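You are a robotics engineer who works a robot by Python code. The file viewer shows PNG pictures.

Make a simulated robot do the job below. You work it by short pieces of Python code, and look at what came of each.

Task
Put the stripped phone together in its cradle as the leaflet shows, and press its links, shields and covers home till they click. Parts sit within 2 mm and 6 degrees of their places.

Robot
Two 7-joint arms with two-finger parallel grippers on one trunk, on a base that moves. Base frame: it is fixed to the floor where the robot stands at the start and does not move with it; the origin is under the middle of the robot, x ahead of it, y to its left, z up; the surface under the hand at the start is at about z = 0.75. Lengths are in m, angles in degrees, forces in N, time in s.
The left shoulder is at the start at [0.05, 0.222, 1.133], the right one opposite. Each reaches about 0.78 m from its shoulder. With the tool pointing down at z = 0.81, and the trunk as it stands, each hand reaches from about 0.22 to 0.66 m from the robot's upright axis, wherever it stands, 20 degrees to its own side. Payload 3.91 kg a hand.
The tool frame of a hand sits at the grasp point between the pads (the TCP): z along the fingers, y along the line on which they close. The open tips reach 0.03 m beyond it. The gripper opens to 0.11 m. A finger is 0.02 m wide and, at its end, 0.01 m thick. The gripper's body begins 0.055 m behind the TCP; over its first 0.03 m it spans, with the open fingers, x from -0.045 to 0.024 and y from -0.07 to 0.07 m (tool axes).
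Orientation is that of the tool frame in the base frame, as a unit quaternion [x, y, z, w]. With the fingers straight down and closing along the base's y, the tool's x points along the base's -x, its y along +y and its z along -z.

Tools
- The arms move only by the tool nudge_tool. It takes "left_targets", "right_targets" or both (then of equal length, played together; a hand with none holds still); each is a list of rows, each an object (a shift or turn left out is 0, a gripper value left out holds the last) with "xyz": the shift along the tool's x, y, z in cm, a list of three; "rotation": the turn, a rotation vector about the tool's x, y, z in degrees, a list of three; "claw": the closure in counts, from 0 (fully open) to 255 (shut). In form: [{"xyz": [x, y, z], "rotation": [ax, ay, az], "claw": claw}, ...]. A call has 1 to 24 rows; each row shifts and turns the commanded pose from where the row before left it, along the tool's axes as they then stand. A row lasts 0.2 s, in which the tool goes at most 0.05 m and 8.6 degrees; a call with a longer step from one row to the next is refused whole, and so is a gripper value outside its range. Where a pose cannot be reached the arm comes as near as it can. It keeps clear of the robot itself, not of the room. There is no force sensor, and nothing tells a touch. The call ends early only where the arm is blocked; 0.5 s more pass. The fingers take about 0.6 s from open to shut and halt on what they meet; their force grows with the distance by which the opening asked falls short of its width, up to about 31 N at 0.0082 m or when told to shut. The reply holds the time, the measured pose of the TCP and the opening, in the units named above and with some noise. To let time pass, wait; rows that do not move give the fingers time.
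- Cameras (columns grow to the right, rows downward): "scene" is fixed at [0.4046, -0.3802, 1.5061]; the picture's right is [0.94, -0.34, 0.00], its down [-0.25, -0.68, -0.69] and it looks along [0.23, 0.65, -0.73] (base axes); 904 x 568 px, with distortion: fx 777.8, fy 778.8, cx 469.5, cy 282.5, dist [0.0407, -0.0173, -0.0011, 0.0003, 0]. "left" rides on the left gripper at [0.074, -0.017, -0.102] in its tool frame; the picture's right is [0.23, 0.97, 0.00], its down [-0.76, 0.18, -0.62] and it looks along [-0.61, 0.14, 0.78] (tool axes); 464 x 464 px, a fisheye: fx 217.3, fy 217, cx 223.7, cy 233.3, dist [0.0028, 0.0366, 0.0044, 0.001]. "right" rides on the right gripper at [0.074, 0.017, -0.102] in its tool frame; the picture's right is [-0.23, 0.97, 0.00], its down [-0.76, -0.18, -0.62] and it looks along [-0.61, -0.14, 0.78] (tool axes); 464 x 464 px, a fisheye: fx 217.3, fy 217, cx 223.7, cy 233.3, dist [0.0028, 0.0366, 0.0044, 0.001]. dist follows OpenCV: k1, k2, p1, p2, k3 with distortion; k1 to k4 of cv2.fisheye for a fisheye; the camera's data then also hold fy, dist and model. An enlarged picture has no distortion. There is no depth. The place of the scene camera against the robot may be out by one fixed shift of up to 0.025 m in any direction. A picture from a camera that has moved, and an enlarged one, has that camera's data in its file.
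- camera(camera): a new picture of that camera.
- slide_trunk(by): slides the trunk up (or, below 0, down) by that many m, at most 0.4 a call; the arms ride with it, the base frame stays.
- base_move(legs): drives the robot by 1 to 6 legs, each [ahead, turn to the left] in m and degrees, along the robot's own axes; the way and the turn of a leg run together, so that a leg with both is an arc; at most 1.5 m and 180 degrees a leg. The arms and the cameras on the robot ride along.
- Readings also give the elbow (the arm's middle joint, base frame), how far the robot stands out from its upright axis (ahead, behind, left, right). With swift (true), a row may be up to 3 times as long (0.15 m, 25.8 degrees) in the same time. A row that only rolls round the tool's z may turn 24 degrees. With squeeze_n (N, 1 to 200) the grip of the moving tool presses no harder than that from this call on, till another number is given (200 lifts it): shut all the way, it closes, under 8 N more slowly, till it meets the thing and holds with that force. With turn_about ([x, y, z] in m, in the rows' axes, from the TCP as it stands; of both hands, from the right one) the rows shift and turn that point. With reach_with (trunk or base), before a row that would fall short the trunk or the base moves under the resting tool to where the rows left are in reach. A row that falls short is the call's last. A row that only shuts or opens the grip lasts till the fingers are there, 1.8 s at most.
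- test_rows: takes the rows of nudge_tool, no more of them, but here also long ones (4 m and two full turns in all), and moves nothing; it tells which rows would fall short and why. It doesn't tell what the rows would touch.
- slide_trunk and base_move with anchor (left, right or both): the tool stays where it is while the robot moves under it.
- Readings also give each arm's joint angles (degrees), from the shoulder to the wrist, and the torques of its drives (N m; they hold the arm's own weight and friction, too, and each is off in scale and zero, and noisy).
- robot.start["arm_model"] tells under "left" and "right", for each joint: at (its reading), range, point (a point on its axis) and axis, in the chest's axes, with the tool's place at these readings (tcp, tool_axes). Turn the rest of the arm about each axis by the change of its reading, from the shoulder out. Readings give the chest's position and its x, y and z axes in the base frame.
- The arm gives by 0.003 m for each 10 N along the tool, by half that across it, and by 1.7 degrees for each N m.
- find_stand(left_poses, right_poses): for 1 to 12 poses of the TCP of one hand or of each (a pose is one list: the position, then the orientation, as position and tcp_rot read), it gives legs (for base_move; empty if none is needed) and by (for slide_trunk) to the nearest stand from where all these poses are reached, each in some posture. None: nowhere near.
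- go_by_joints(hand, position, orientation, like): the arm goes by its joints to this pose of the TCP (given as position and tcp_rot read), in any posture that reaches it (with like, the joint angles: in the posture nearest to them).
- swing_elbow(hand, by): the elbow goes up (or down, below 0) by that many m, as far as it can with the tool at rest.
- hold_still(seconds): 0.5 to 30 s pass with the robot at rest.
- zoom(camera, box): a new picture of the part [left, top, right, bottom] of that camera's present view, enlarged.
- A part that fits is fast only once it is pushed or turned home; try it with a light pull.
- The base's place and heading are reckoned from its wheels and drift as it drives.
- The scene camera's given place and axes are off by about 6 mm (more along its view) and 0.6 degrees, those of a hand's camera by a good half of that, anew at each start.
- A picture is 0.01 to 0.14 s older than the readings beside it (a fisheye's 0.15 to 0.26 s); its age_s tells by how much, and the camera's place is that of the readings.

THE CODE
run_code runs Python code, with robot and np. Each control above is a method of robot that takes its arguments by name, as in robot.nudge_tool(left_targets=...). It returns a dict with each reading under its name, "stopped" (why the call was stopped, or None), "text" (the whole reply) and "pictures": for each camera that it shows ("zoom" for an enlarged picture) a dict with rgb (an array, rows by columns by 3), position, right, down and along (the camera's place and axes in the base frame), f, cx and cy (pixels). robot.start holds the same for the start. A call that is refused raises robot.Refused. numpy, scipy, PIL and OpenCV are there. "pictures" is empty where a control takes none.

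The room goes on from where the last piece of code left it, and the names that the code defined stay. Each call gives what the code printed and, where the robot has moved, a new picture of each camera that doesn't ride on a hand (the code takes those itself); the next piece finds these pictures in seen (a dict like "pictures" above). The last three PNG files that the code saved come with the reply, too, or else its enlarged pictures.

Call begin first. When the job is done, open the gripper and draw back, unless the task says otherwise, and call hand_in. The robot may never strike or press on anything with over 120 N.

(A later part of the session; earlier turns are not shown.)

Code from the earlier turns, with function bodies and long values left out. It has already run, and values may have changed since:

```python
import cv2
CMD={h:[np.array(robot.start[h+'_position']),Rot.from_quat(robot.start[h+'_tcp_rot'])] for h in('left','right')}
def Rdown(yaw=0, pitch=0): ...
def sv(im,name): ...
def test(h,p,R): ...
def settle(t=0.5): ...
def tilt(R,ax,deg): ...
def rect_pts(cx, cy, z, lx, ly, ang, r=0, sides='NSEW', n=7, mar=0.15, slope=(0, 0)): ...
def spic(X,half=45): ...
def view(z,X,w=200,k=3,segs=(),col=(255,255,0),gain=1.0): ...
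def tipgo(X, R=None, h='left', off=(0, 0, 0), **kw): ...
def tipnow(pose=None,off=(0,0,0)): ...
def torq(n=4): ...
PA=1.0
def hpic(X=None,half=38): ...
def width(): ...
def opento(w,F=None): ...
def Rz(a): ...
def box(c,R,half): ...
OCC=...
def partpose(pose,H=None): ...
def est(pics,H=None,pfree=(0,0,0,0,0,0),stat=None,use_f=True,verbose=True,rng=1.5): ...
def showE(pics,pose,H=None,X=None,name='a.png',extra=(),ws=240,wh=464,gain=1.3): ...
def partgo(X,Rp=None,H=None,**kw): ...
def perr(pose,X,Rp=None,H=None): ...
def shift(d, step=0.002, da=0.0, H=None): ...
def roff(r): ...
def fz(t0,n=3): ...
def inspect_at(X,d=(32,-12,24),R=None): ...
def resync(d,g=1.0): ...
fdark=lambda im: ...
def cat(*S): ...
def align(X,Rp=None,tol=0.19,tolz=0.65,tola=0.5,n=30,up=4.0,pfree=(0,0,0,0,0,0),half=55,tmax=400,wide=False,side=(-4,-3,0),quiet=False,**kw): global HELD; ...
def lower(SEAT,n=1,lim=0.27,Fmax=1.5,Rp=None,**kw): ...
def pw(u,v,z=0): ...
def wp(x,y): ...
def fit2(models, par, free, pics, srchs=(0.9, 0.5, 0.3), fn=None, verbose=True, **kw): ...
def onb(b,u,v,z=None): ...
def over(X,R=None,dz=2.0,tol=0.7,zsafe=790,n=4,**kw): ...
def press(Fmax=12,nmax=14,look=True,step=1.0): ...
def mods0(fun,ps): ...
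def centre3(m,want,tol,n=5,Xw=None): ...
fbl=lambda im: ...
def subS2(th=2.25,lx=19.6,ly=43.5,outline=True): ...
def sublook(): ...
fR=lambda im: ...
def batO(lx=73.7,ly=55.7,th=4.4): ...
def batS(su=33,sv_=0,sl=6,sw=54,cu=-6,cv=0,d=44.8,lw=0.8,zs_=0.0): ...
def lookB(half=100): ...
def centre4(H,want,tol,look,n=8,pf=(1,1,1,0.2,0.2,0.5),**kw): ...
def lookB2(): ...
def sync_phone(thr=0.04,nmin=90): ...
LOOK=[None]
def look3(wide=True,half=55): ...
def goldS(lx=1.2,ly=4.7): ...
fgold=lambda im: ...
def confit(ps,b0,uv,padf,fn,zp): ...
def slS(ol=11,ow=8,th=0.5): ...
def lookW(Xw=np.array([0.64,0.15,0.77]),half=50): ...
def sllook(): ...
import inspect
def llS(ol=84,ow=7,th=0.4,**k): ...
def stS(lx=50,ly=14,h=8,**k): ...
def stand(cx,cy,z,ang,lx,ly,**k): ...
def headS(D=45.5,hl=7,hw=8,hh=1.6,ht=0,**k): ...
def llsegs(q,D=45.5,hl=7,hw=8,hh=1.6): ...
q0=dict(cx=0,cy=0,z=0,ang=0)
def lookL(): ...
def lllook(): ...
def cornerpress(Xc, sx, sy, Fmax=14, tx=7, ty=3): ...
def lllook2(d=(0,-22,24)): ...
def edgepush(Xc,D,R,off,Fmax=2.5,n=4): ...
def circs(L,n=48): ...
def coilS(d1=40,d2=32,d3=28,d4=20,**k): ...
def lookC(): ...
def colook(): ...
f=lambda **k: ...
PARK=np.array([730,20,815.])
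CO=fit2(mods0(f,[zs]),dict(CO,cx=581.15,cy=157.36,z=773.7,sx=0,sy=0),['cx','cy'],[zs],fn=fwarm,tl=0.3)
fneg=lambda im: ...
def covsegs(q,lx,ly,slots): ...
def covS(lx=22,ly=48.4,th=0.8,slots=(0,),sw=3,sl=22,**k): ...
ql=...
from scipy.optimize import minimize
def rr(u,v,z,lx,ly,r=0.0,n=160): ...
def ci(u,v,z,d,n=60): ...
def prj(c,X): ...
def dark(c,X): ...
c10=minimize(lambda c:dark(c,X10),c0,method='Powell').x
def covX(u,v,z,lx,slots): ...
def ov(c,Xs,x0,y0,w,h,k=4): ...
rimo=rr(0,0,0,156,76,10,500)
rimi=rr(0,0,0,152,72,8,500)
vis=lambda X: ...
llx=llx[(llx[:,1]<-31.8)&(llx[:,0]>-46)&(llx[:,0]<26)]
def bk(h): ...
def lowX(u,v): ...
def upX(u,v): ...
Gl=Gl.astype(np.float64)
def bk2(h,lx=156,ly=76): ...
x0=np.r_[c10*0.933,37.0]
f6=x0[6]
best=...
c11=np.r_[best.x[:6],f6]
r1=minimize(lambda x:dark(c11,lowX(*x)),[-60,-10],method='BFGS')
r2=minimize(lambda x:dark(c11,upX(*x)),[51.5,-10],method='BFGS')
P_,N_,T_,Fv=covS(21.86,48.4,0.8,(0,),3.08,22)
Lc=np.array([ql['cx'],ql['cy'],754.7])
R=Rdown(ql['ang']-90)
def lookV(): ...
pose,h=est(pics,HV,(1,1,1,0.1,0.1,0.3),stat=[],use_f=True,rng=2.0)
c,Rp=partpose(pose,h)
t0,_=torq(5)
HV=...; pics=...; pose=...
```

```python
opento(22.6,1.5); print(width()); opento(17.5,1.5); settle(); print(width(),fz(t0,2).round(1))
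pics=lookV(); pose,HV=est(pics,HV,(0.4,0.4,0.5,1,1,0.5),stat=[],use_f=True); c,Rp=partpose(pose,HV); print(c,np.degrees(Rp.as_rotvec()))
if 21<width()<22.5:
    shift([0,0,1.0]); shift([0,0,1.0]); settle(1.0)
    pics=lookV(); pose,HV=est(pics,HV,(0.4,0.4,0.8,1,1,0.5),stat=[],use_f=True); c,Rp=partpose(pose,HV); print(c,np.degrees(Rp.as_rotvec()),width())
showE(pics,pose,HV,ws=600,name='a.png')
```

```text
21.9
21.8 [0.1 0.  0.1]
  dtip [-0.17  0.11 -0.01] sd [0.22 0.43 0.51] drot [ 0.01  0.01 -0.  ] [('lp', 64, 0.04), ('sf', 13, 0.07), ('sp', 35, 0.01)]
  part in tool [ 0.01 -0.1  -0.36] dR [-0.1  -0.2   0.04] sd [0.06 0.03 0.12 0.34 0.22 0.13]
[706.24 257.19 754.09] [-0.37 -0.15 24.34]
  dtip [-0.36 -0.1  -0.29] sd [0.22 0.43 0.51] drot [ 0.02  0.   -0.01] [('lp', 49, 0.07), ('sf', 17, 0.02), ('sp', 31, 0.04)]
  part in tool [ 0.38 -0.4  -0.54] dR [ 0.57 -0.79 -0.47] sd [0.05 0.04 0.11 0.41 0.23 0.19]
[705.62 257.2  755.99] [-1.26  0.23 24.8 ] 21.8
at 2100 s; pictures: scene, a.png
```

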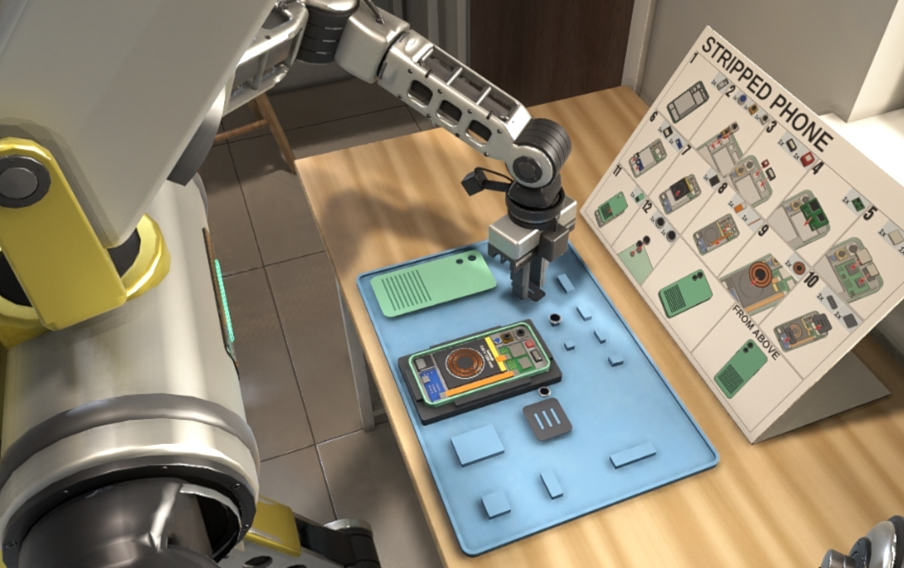

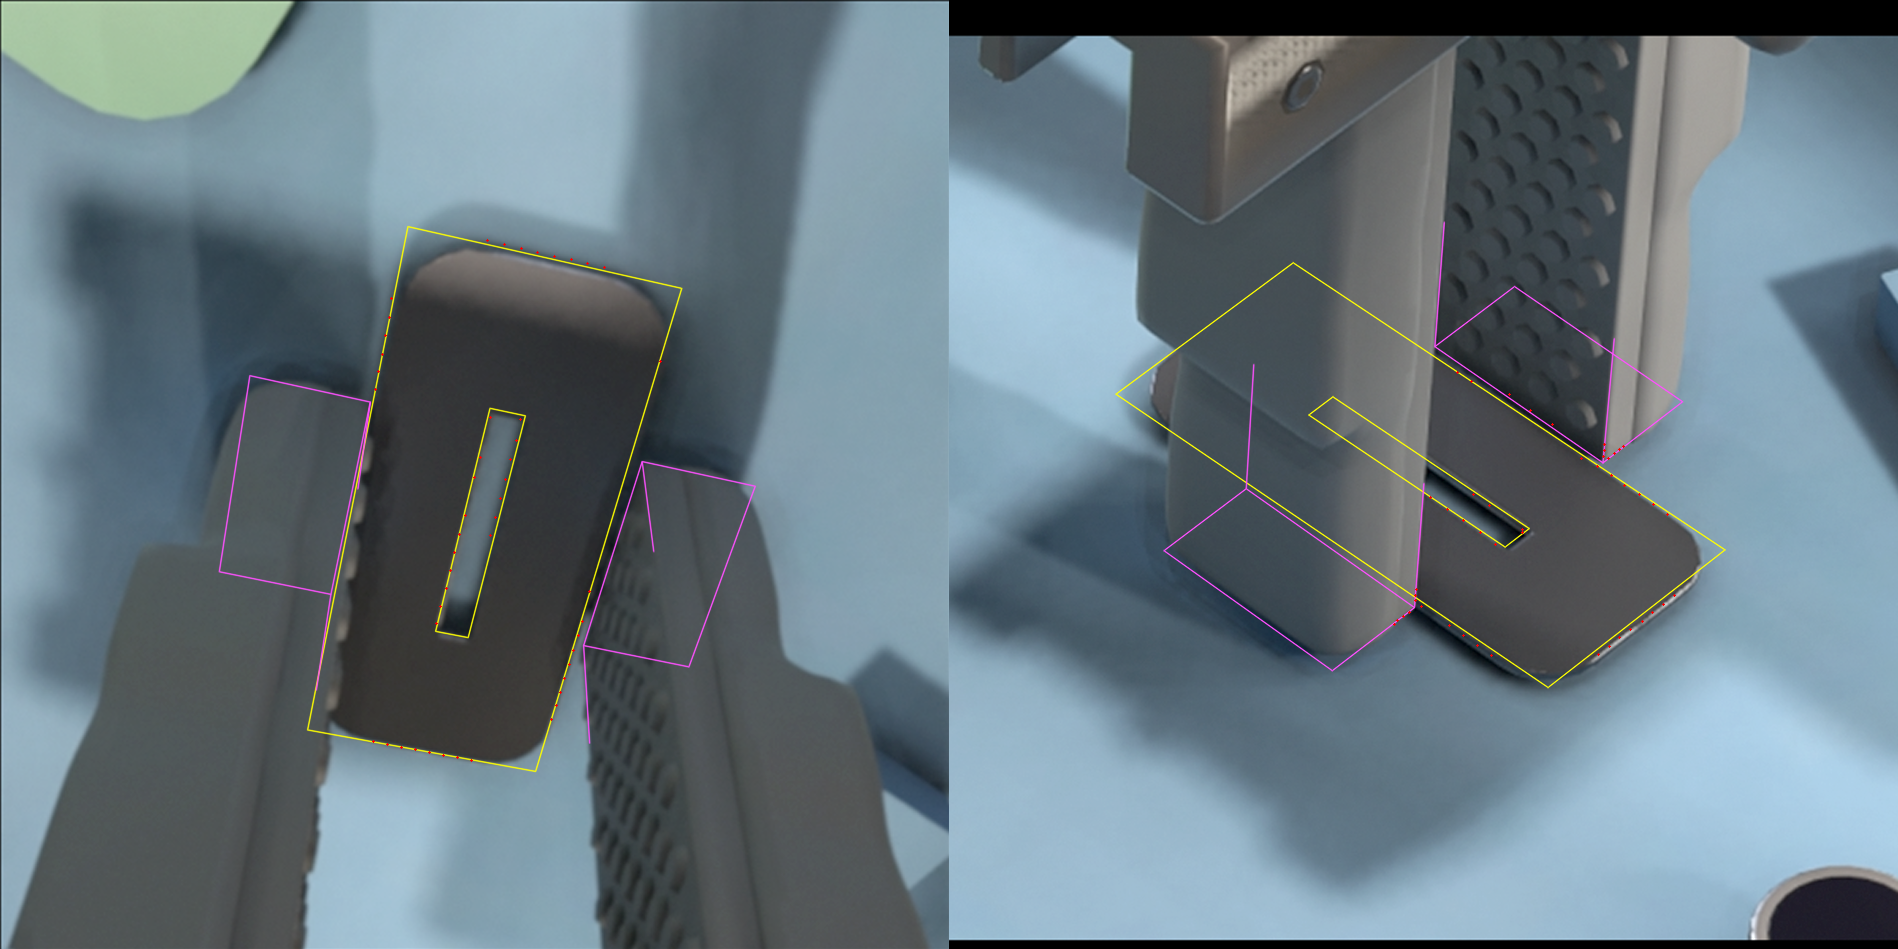

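```python
z1=lookV()[0]; settle(15); z2=lookV()[0]; print(width())
def flow(z1,z2,pts):
    a=cv2.cvtColor(z1['rgb'],cv2.COLOR_RGB2GRAY); b_=cv2.cvtColor(z2['rgb'],cv2.COLOR_RGB2GRAY)
    p=np.float32(pts).reshape(-1,1,2); q,st,_=cv2.calcOpticalFlowPyrLK(a,b_,p,None,winSize=(25,25),maxLevel=2); return (q-p).reshape(-1,2).round(2)
pts=np.array([(510,418),(452,635),(450,255),(630,290),(345,725),(530,752)])*464/950
print(flow(z1,z2,pts))
shift([0,0,12.0],0.002); settle(); z3=lookV()[0]; print(flow(z1,z3,pts),width())
HV=dict(HV,t=np.array([0.06,-0.05,-0.5]),R=CMD['left'][1].inv()*Rz(24.45))
pics=lookV(); pose,HV=est(pics,HV,(0.3,0.2,0.4,1,1,0.3),stat=[],use_f=True,rng=0.5); c,Rp=partpose(pose,HV); print(c,np.degrees(Rp.as_rotvec()),width())
showE(pics,pose,HV,ws=600,name='a.png')
```

```text
21.8
[[ 0.    0.01]
 [ 0.07  0.  ]
 [ 0.03  0.02]
 [-0.05  0.  ]
 [-0.03  0.05]
 [ 0.04  0.01]]
[[ -6.19  35.92]
 [  0.23  13.4 ]
 [ 60.48 -30.14]
 [-62.58 -30.74]
 [ -0.57  -1.1 ]
 [  0.02   0.43]] 21.8
  dtip [-0.83  0.09 -0.33] sd [0.22 0.43 0.5 ] drot [-0.01 -0.01 -0.  ] [('lp', 58, 0.03), ('sf', 11, 0.05), ('sp', 45, 0.01)]
  part in tool [-0.37 -0.19 -1.1 ] dR [ 0.41 -0.47  0.1 ] sd [0.07 0.03 0.1  0.31 0.34 0.14]
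[705.65 256.78 768.52] [-0.56  0.3  24.35] 21.8
at 2117 s; pictures: scene, a.png
```

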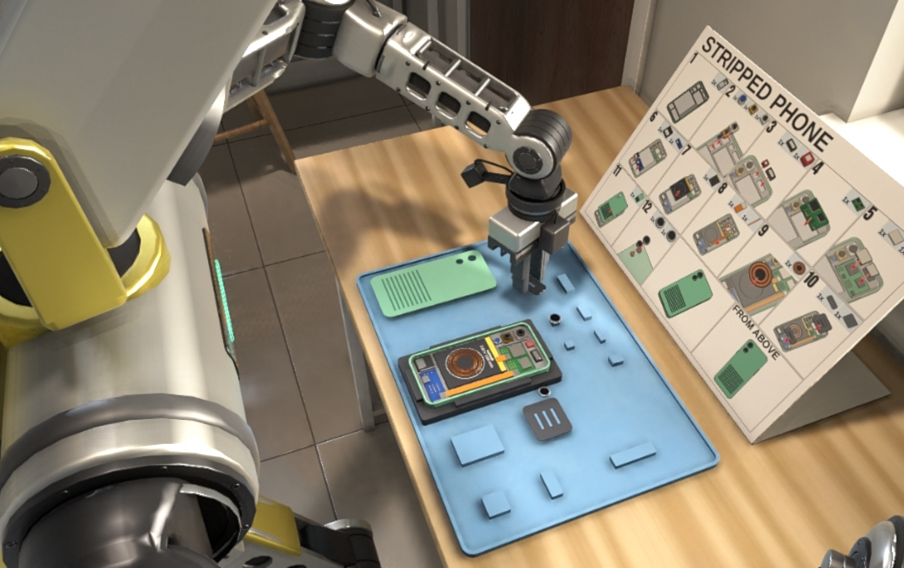

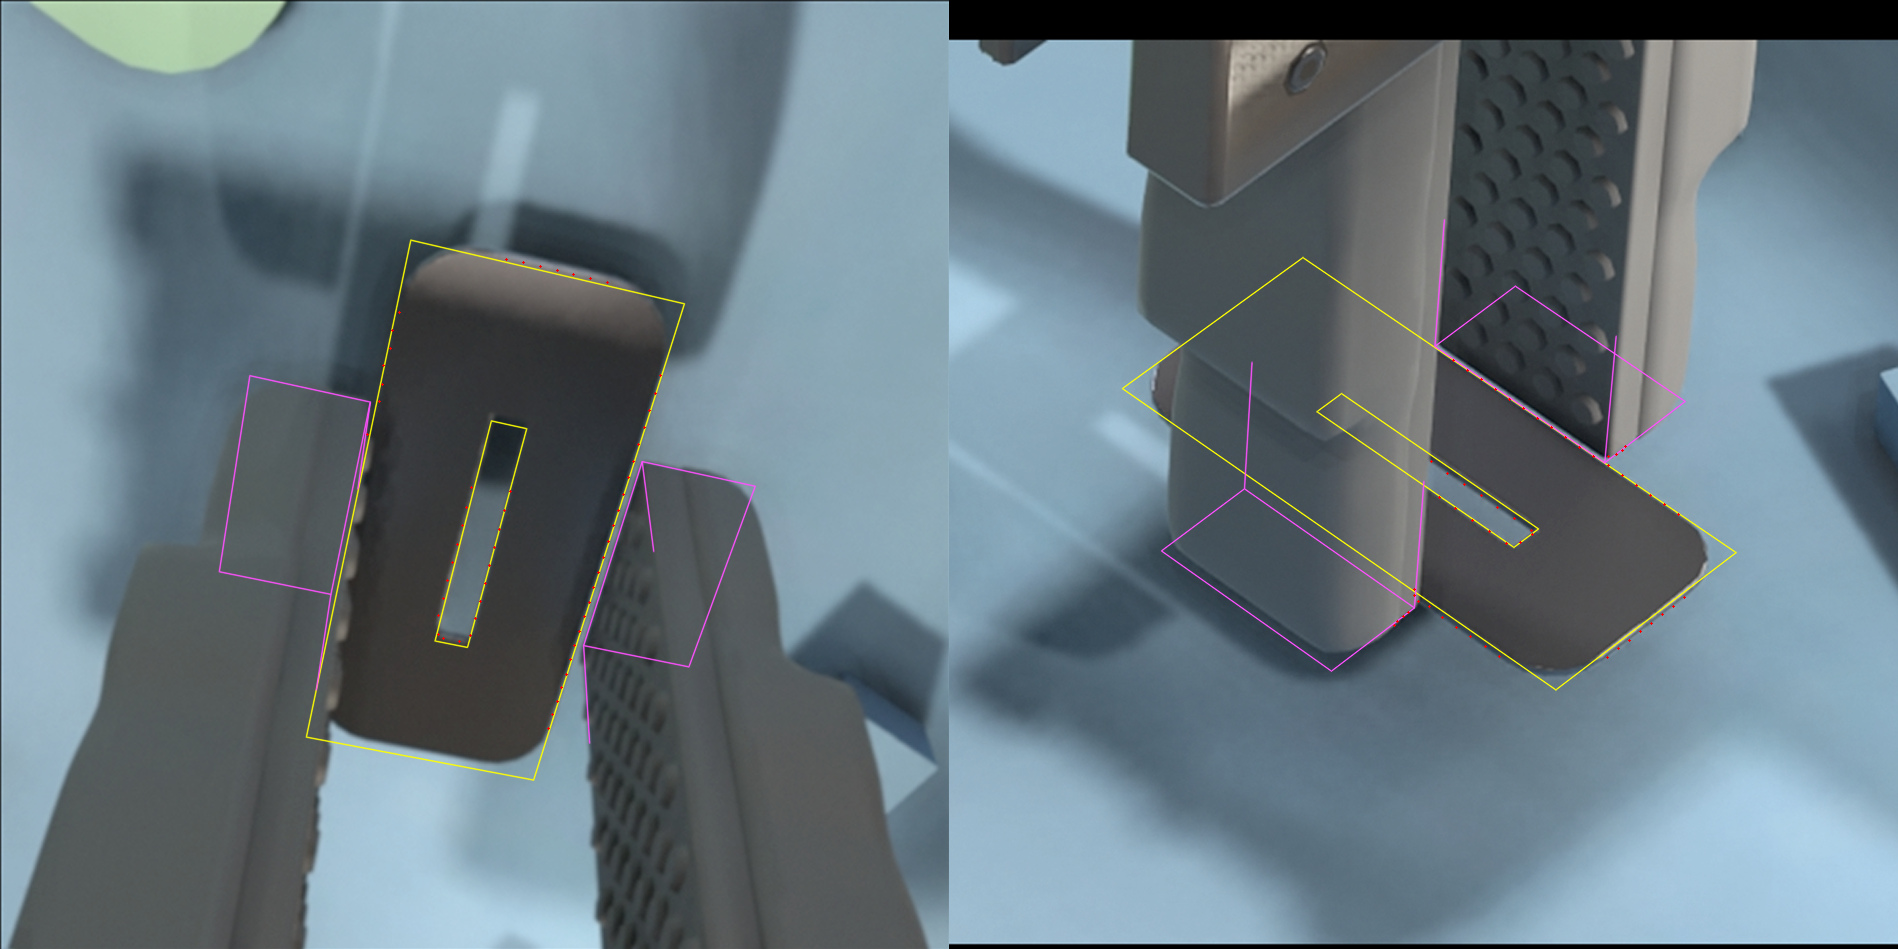

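```python
src=inspect.getsource(align).replace("or q.get('lp',0)<8 ","").replace('def align(','def align2('); exec(src)
HVfull=HV
HELD=dict(HV,t=np.array([0.03,-0.05,-0.45]),R=CMD['left'][1].inv()*Rz(24.42),pts=tuple(a[:2] for a in HV['pts']),face=HV['face'][:2])
SEAT=pw(-60.9,-10.2); SEAT[2]=774.7; print(SEAT)
shift([0,0,24.0],0.005)
partgo([650,215,793],Rz(15),step=0.012,rstep=3); partgo(SEAT+[0,0,16],Rz(PA),step=0.012,rstep=3); partgo(SEAT+[0,0,6],Rz(PA),step=0.003); settle()
def lookD():
    X=tipnow()/1000; U=CMD['left'][1]; c=np.array([0.597,0.152,X[2]])-X; c*=min(1,0.03/np.linalg.norm(c))
    return [hpic(X+U.apply([0.012,0,0.003]),70),spic(X+U.apply([0,0,0.003]),55),hpic(X+c+U.apply([0.012,0,0]),115)]
LOOK[0]=lookD
pics=lookD(); pose,h=est(pics,HELD,use_f=False,rng=2.0); print(perr(pose,SEAT,Rz(PA),h),width())
showE(pics[:2],pose,h,ws=500,name='a.png')
```

```text
[536.44 140.3  774.7 ]
  dtip [-0.71 -0.03 -0.55] sd [0.02 0.03 0.11] drot [-0.07  0.03  0.24] [('ls', 114, 0.06), ('ls', 309, 0.1)]
(array([-0.74, -0.03,  5.48]), array([-0.07,  0.04,  0.25])) 21.8
at 2124 s; pictures: scene, a.png
```

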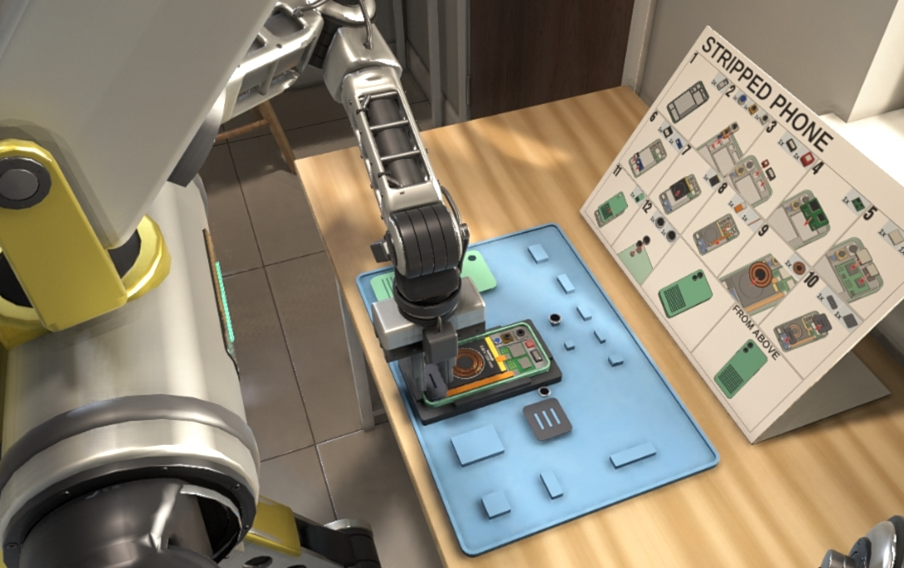

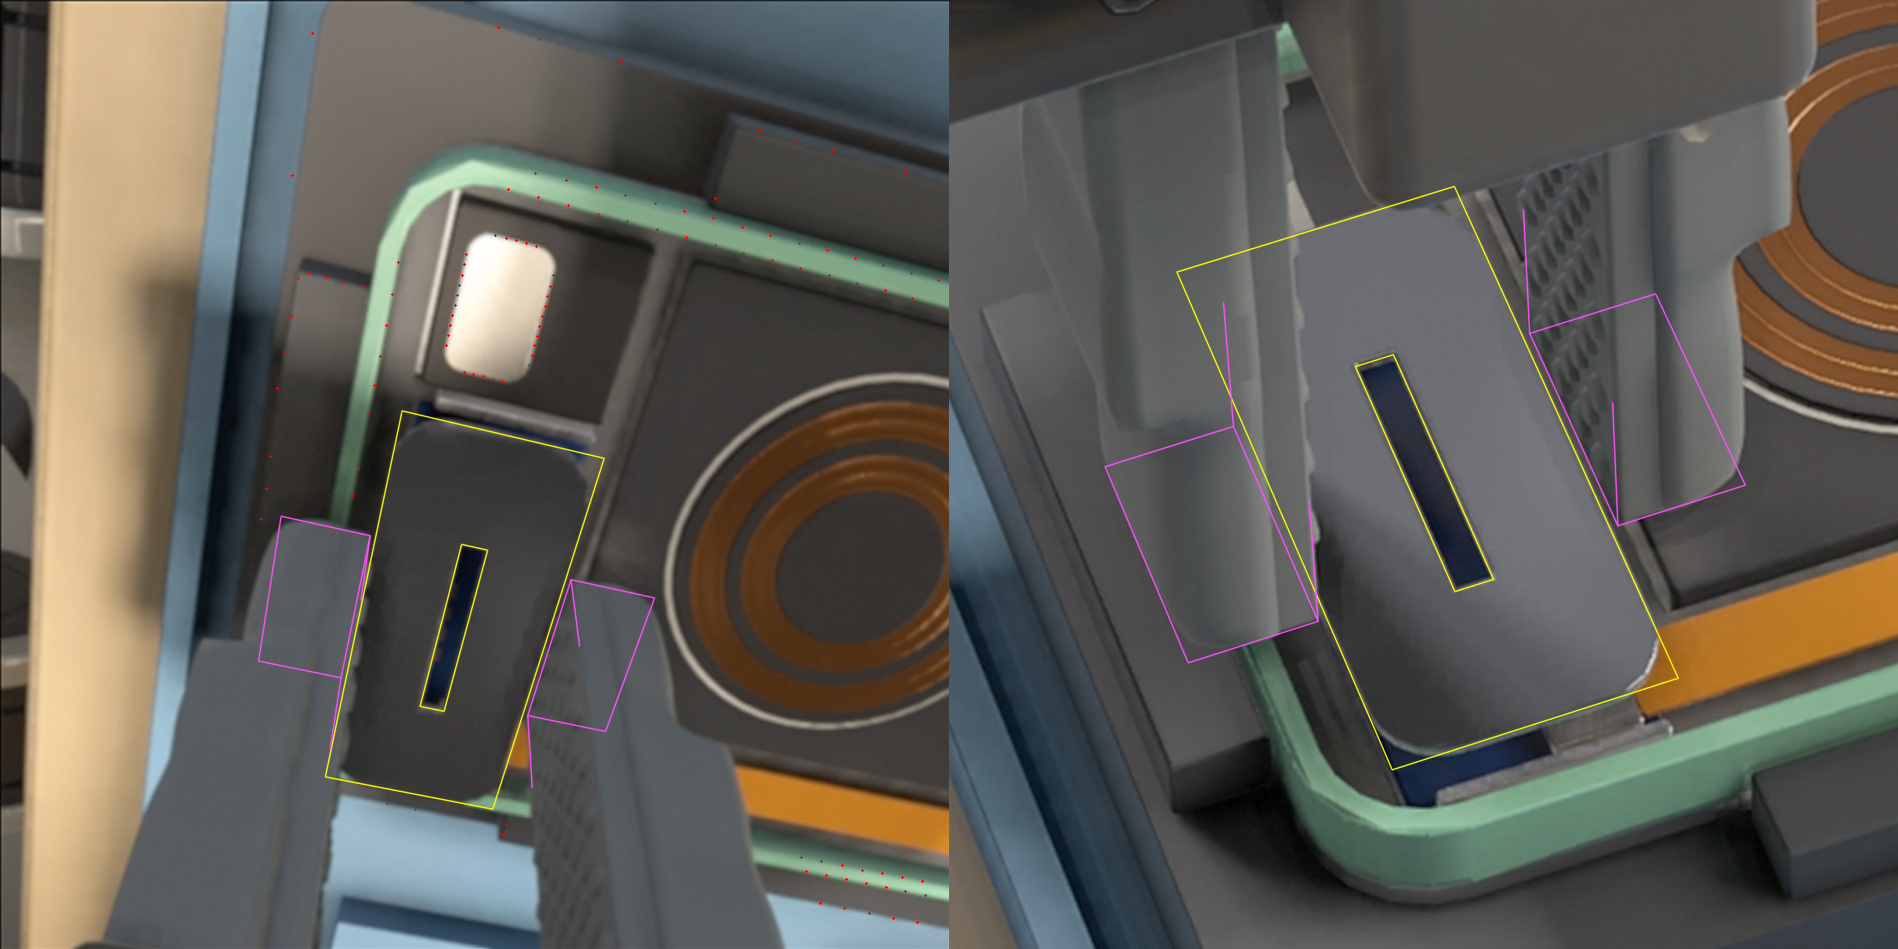

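```python
resync(tipnow(pose)-tipnow(),0.8)
partgo(SEAT+[0,0,3.7],Rz(PA),step=0.002)
pics,pose,ok=align2(SEAT+[0,0,3.7],Rz(PA),tol=np.array([0.35,0.22]),tola=0.4,n=16,up=3.0)
if ok:
    good,F,pics,pose=lower(SEAT,2,lim=0.45,Fmax=0.6)
showE(pics[:2],pose,HELD,ws=500,name='a.png')
```

```text
dtip [-0.06 -0.25  0.15] sd [0.02 0.03 0.11] drot [ 0.03 -0.04  0.27] [('ls', 112, 0.04), ('ls', 315, 0.09)]
0: -0.06 -0.26 0.14 a0.3 | 1: 0.05 -0.15 0.06 a0.3 OK dt [ 0.05  0.01 -0.05] tilt [ 0.05 -0.  ] 17
err [ 0.08 -0.13  2.82] [0.05 0.   0.25]
F [-0.   0.1  0.3]
err [ 0.12 -0.19  1.69] [ 0.04 -0.05  0.27]
F [-0.1  0.1  0.2]
at 2132 s; pictures: scene, a.png
```

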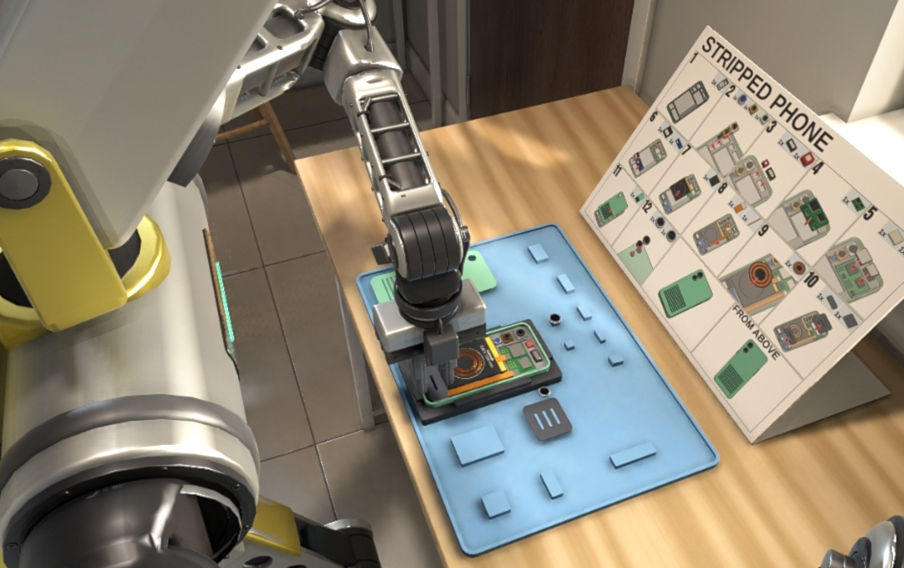

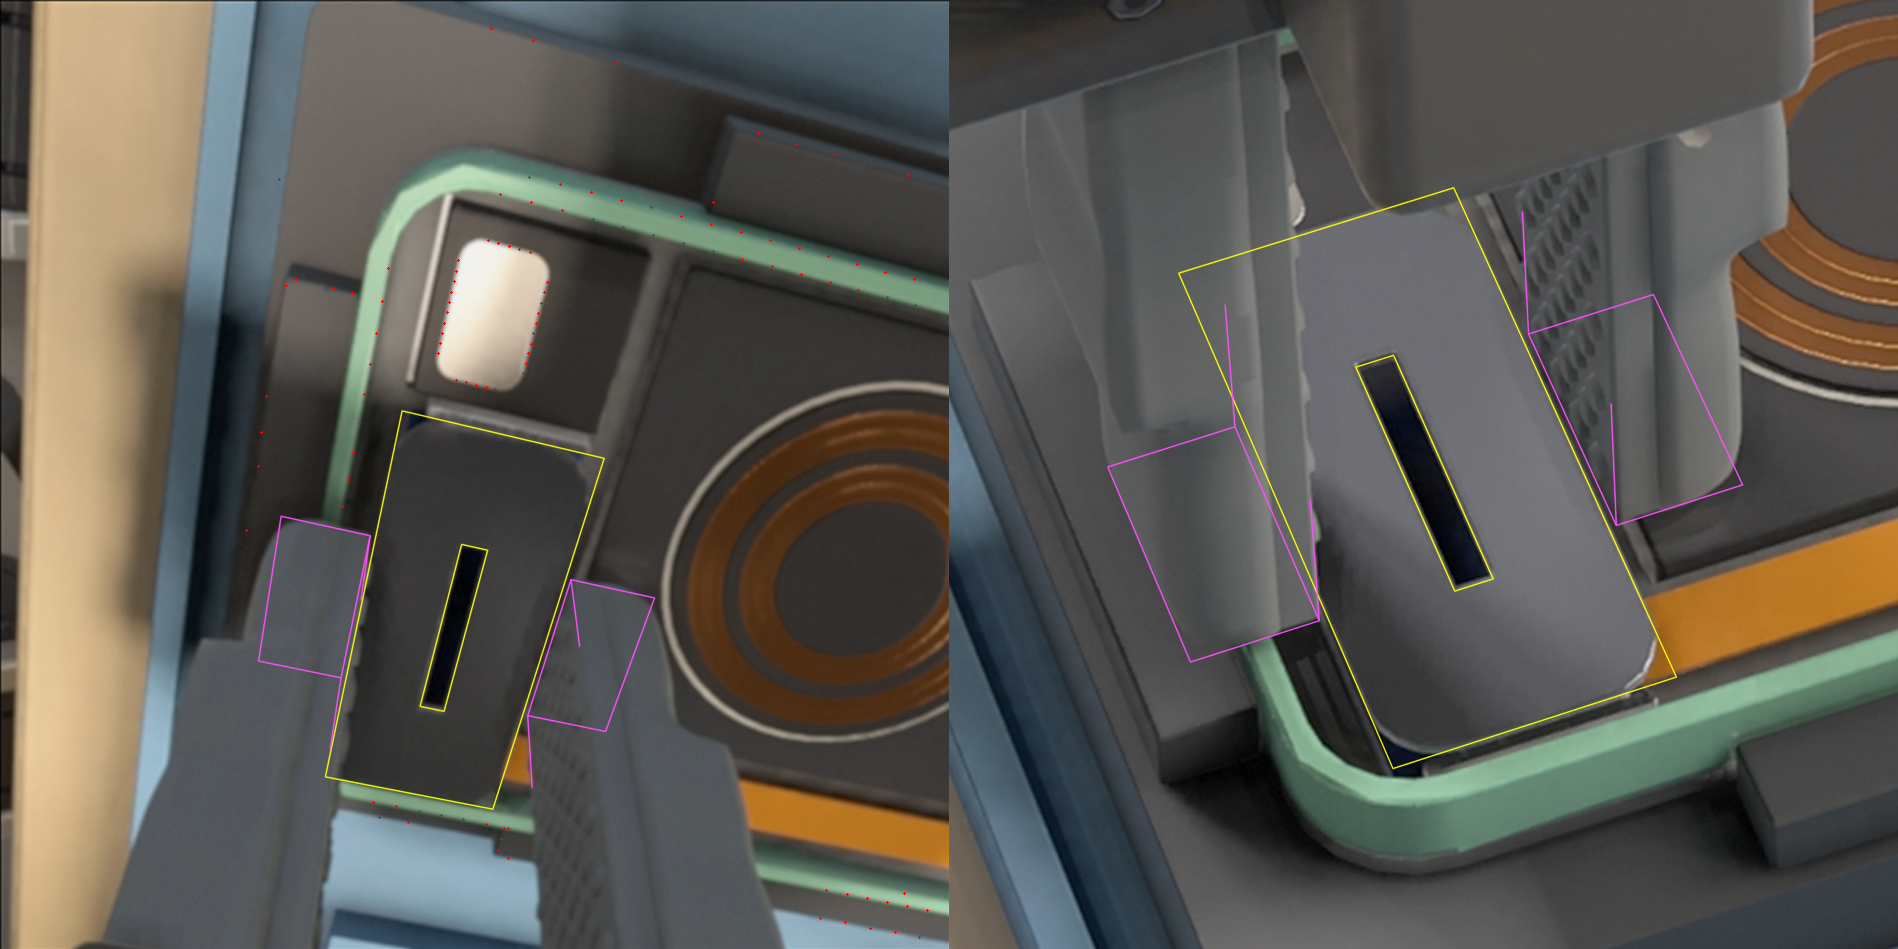

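```python
opento(25.5,1.5); settle(); shift([0,0,4.0],0.002); shift([0,0,18.0],0.005); HELD=None; LOOK[0]=None
def slotS(slots=(0,),**k):
    o=[]
    for u in slots:
        for s in 'NSWE':
            P,N,T=rect_pts(u,0,0,3.05,22.05,0,r=0.8,sides=s,n=14 if s in 'NS' else 4,mar=0.0); o.append((P,N,T,0*N))
    return cat(*o)
def covlook(X,lx,slots,d=(44,-14,26)):
    zh,zs,zw=inspect_at(X,d=d); zh=hpic(X/1000,60); zh['pose']=zw['pose']; zs=spic(X/1000,50)
    f=lambda **k:slotS(slots)
    q=fit2(mods0(f,[zh,zs]),dict(cx=X[0],cy=X[1],z=X[2],ang=PA,sx=0,sy=0),['cx','cy','z','ang'],[zh,zs],fn=fdark,tl=0.3,srchs=(1.0,0.5,0.3))
    print('  phone frame',wp(q['cx'],q['cy']).round(2),round(q['ang']-PA,2))
    S=covsegs(q,lx,48.4,slots)
    sv(np.hstack([view(zh,X/1000,400,2.3,S,gain=1.4),view(zs,X/1000,500,1.84,S,gain=1.4)[:919,:919]]),'a.png'); return q,(zh,zs)
opento(0,10)
LC,ps=covlook(SEAT,22,(0,))
```

```text
dtip [0.08 0.47 0.38] sd [0.06 0.05 0.13] drot [-0.1   0.03  0.25] [('ls', 78, 0.05), ('ls', 133, 0.09)]
{'cx': 536.81, 'cy': 140.66, 'z': 774.52, 'ang': 1.39} n [36, 36] med 0.037
  phone frame [-60.52  -9.85] 0.38
at 2143 s; pictures: scene, a.png
```

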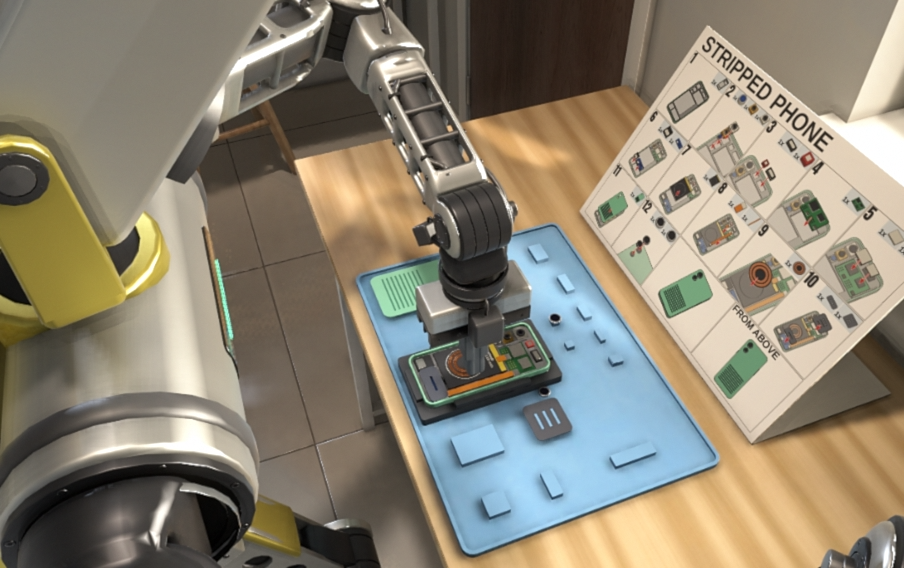

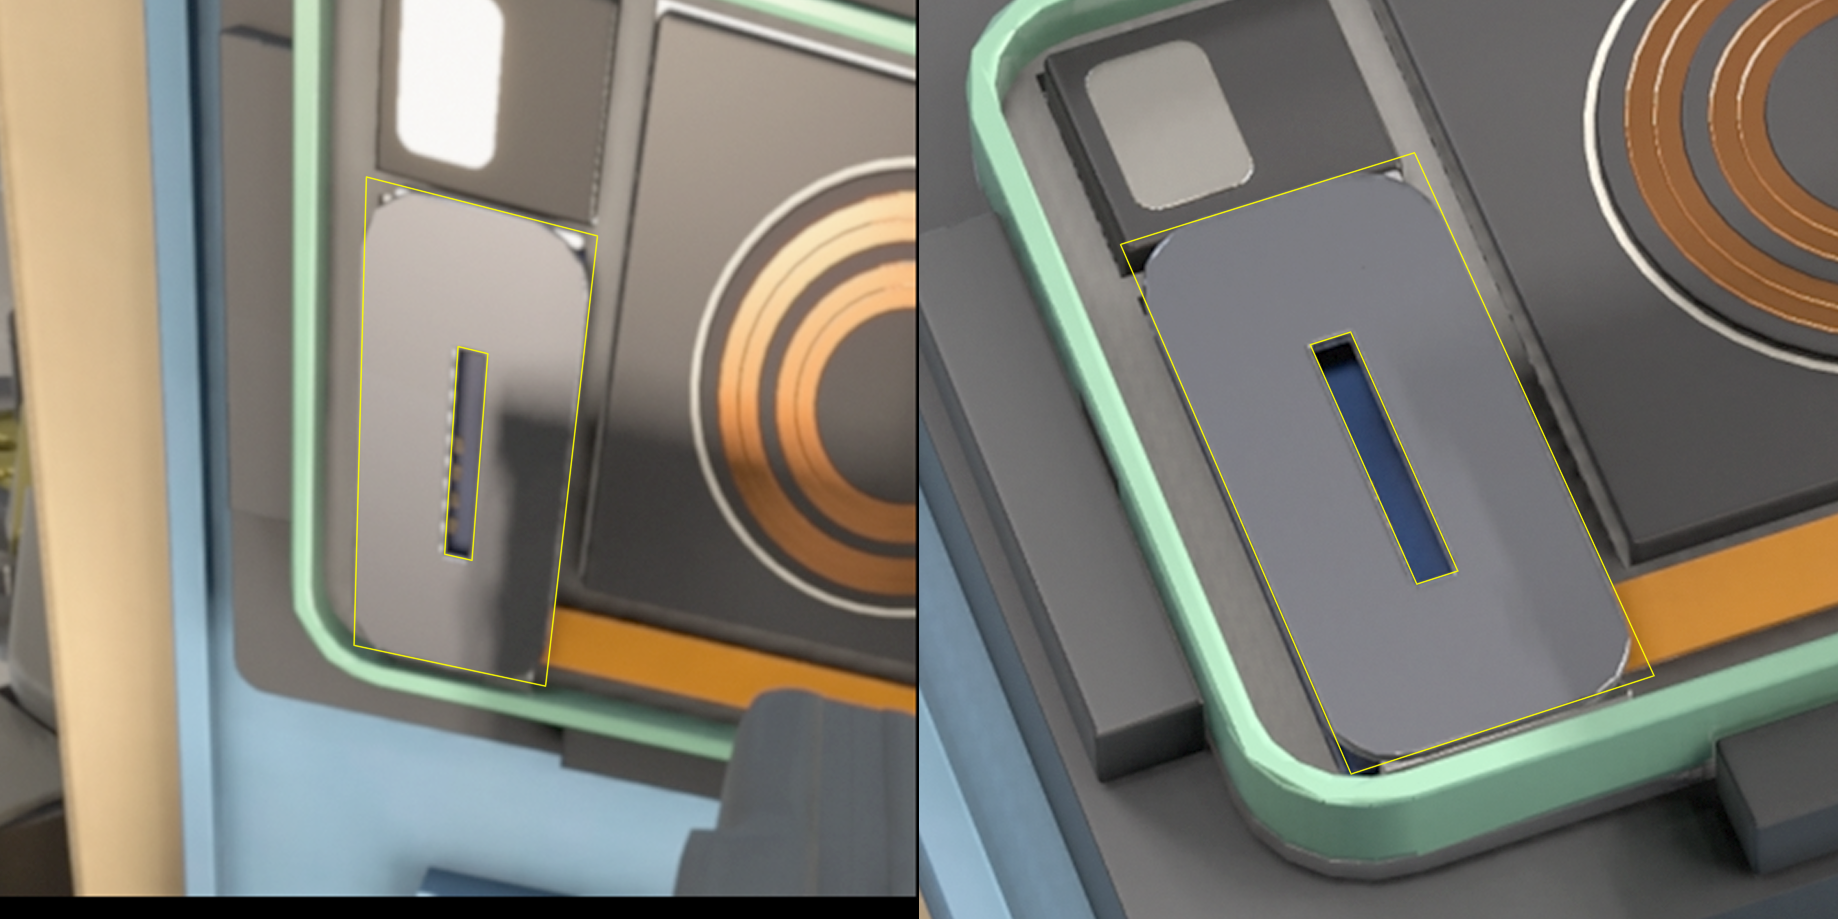

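```python
OCC['low']=box([LC['cx'],LC['cy'],774.2],Rz(PA),[10.8,24,0.35])
def flatpress(X,Fmax=15,R=None,**kw):
    pics,pose=over(X,R,dz=1.8,tol=0.8,**kw)
    log,t0,z0=press(Fmax,look=False); settle(1.0); shift([0,0,z0-tipnow()[2]],0.002); shift([0,0,8],0.004)
flatpress([LC['cx'],LC['cy'],774.6])
tipgo(np.r_[tipnow()[:2],800],step=0.006); tipgo(PARK); settle(); sync_phone()
LC,ps=covlook(SEAT,22,(0,))
```

```text
dtip [ 0.42 -0.19 -0.45] sd [0.02 0.03 0.1 ] drot [-0.04 -0.06 -0.12] [('ls', 101, 0.06), ('ls', 230, 0.07)]
over err [ 0.41 -0.19 -0.5 ]
cmd 775.0 F [-0.   0.1 -0.1] tip nan
cmd 774.0 F [-0.7 -0.4  1.4] tip nan
cmd 773.0 F [-0.9 -1.5  2.8] tip nan
cmd 772.0 F [-0.8  0.2  5.4] tip nan
cmd 771.0 F [-1.1  0.8  8.3] tip nan
cmd 770.0 F [-1.4  1.3 10.8] tip nan
cmd 769.0 F [-0.6 -0.9 12.7] tip nan
cmd 768.0 F [-1.8  2.  15.7] tip nan
{'dx': 0.47, 'dy': -0.15, 'da': 0.05} n 248 med 0.008
  dtip [-1.01  0.5   0.72] sd [0.07 0.05 0.13] drot [-0.07  0.08 -0.12] [('ls', 78, 0.04), ('ls', 131, 0.1)]
{'cx': 536.9, 'cy': 140.26, 'z': 774.5, 'ang': 1.44} n [36, 36] med 0.036
  phone frame [-60.92 -10.03] 0.37
at 2167 s; pictures: scene, a.png
```

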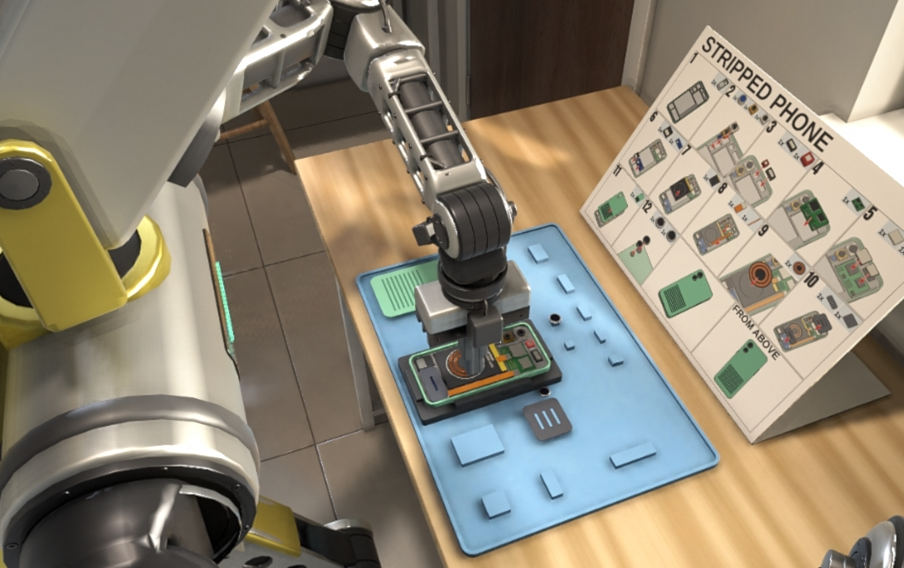

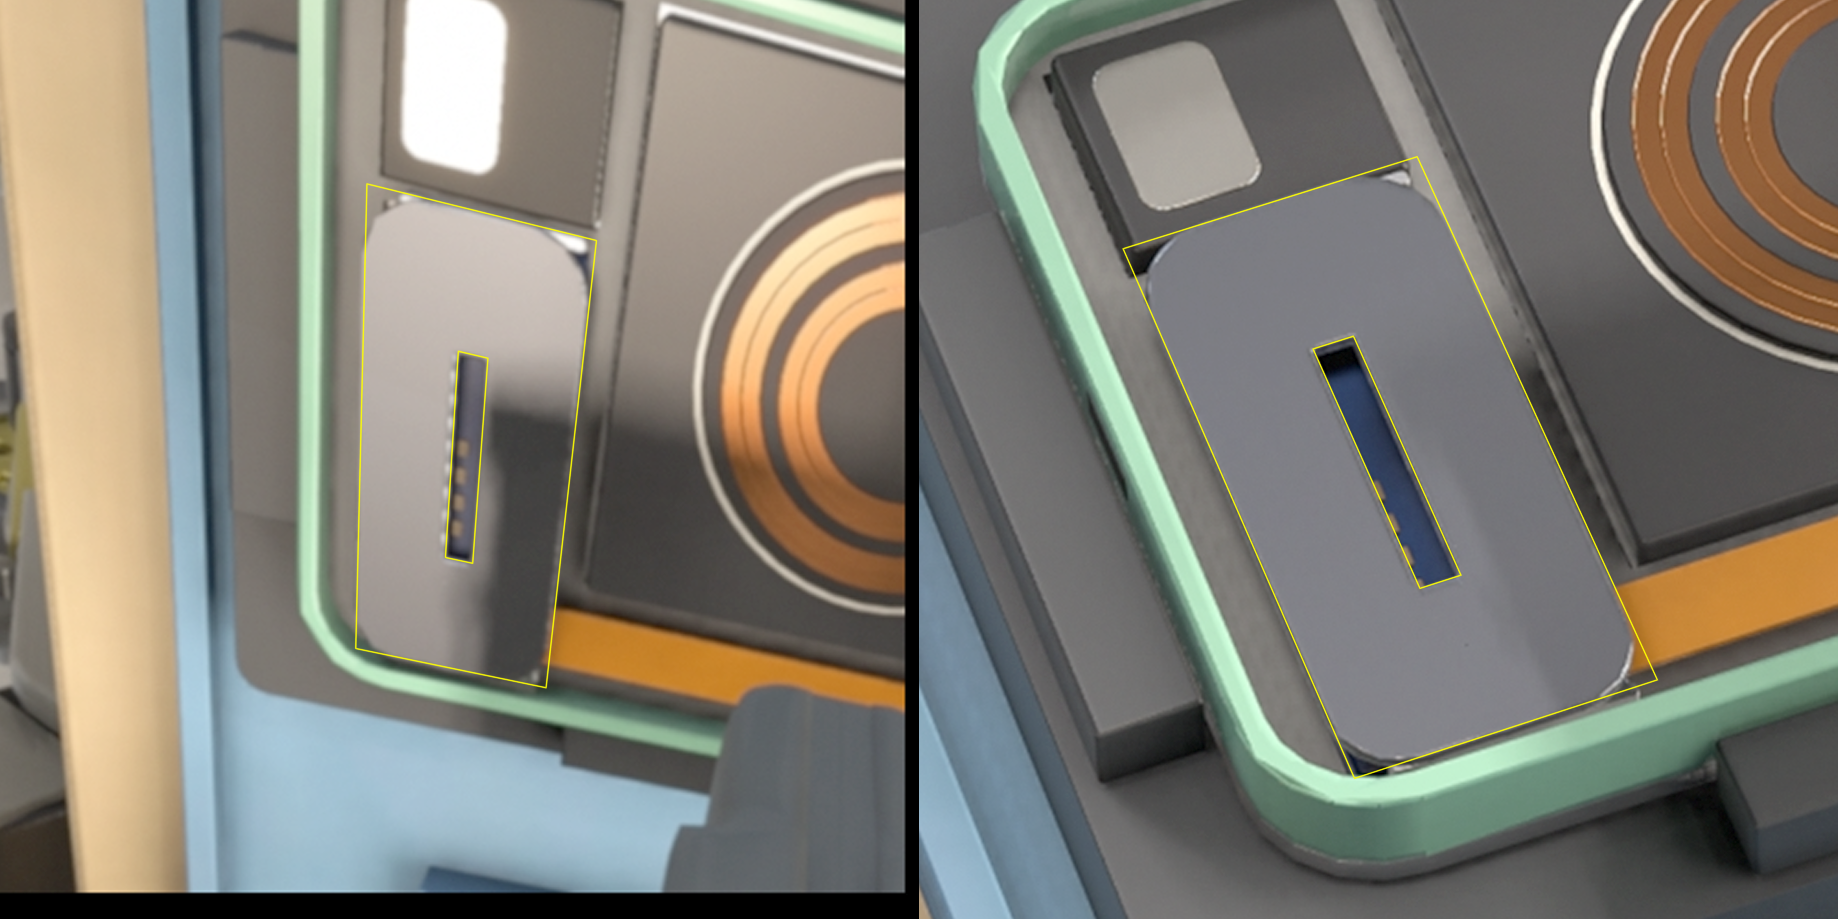

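```python
e=onb(LC,11+1.6,0)
edgepush([e['cx'],e['cy'],773.8],Rz(PA).apply([-1,0,0]),tilt(Rdown(PA),'y',-12),np.array([10.0,0,0]))
tipgo(np.r_[tipnow()[:2],800],step=0.006); tipgo(PARK,Rdown(-89)); settle(); sync_phone()
zs=spic(SEAT/1000,50); f=lambda **k:slotS((0,))
X=pw(-60.9,-10.0); q=fit2(mods0(f,[zs]),dict(LC,cx=X[0],cy=X[1]),['cx','cy','ang'],[zs],fn=fdark,tl=0.3,srchs=(1.0,0.5,0.3)); print(wp(q['cx'],q['cy']))
sv(view(zs,SEAT/1000,500,1.84,covsegs(q,22,48.4,(0,)),gain=1.4),'a.png')
```

```text
dtip [0.12 0.53 0.46] sd [0.04 0.02 0.06] drot [ 0.01  0.02 -0.09] [('ls', 157, 0.05), ('ls', 214, 0.09)]
over err [0.11 0.53 0.49]
down [ 0.1  0.1 -0. ]
down [ 0.   0.2 -0.2]
down [ 0.1  0.1 -0.1]
push [ 0.2  0.1 -0.3] edge [-0.8   0.81  0.52]
push [ 0.2 -0.1 -0.2] edge [-1.71  0.29  0.58]
push [1.5 0.2 0.3] edge [-1.84  0.62  0.54]
push [1.5 0.5 1.5] edge [-3.51  0.36  1.07]
{'dx': -0.51, 'dy': -0.04, 'da': -0.05} n 247 med 0.009
{'cx': 536.38, 'cy': 140.29, 'ang': 1.38} n [35] med 0.026
[-60.92 -10.03]
at 2193 s; pictures: scene, b.png, a.png
```

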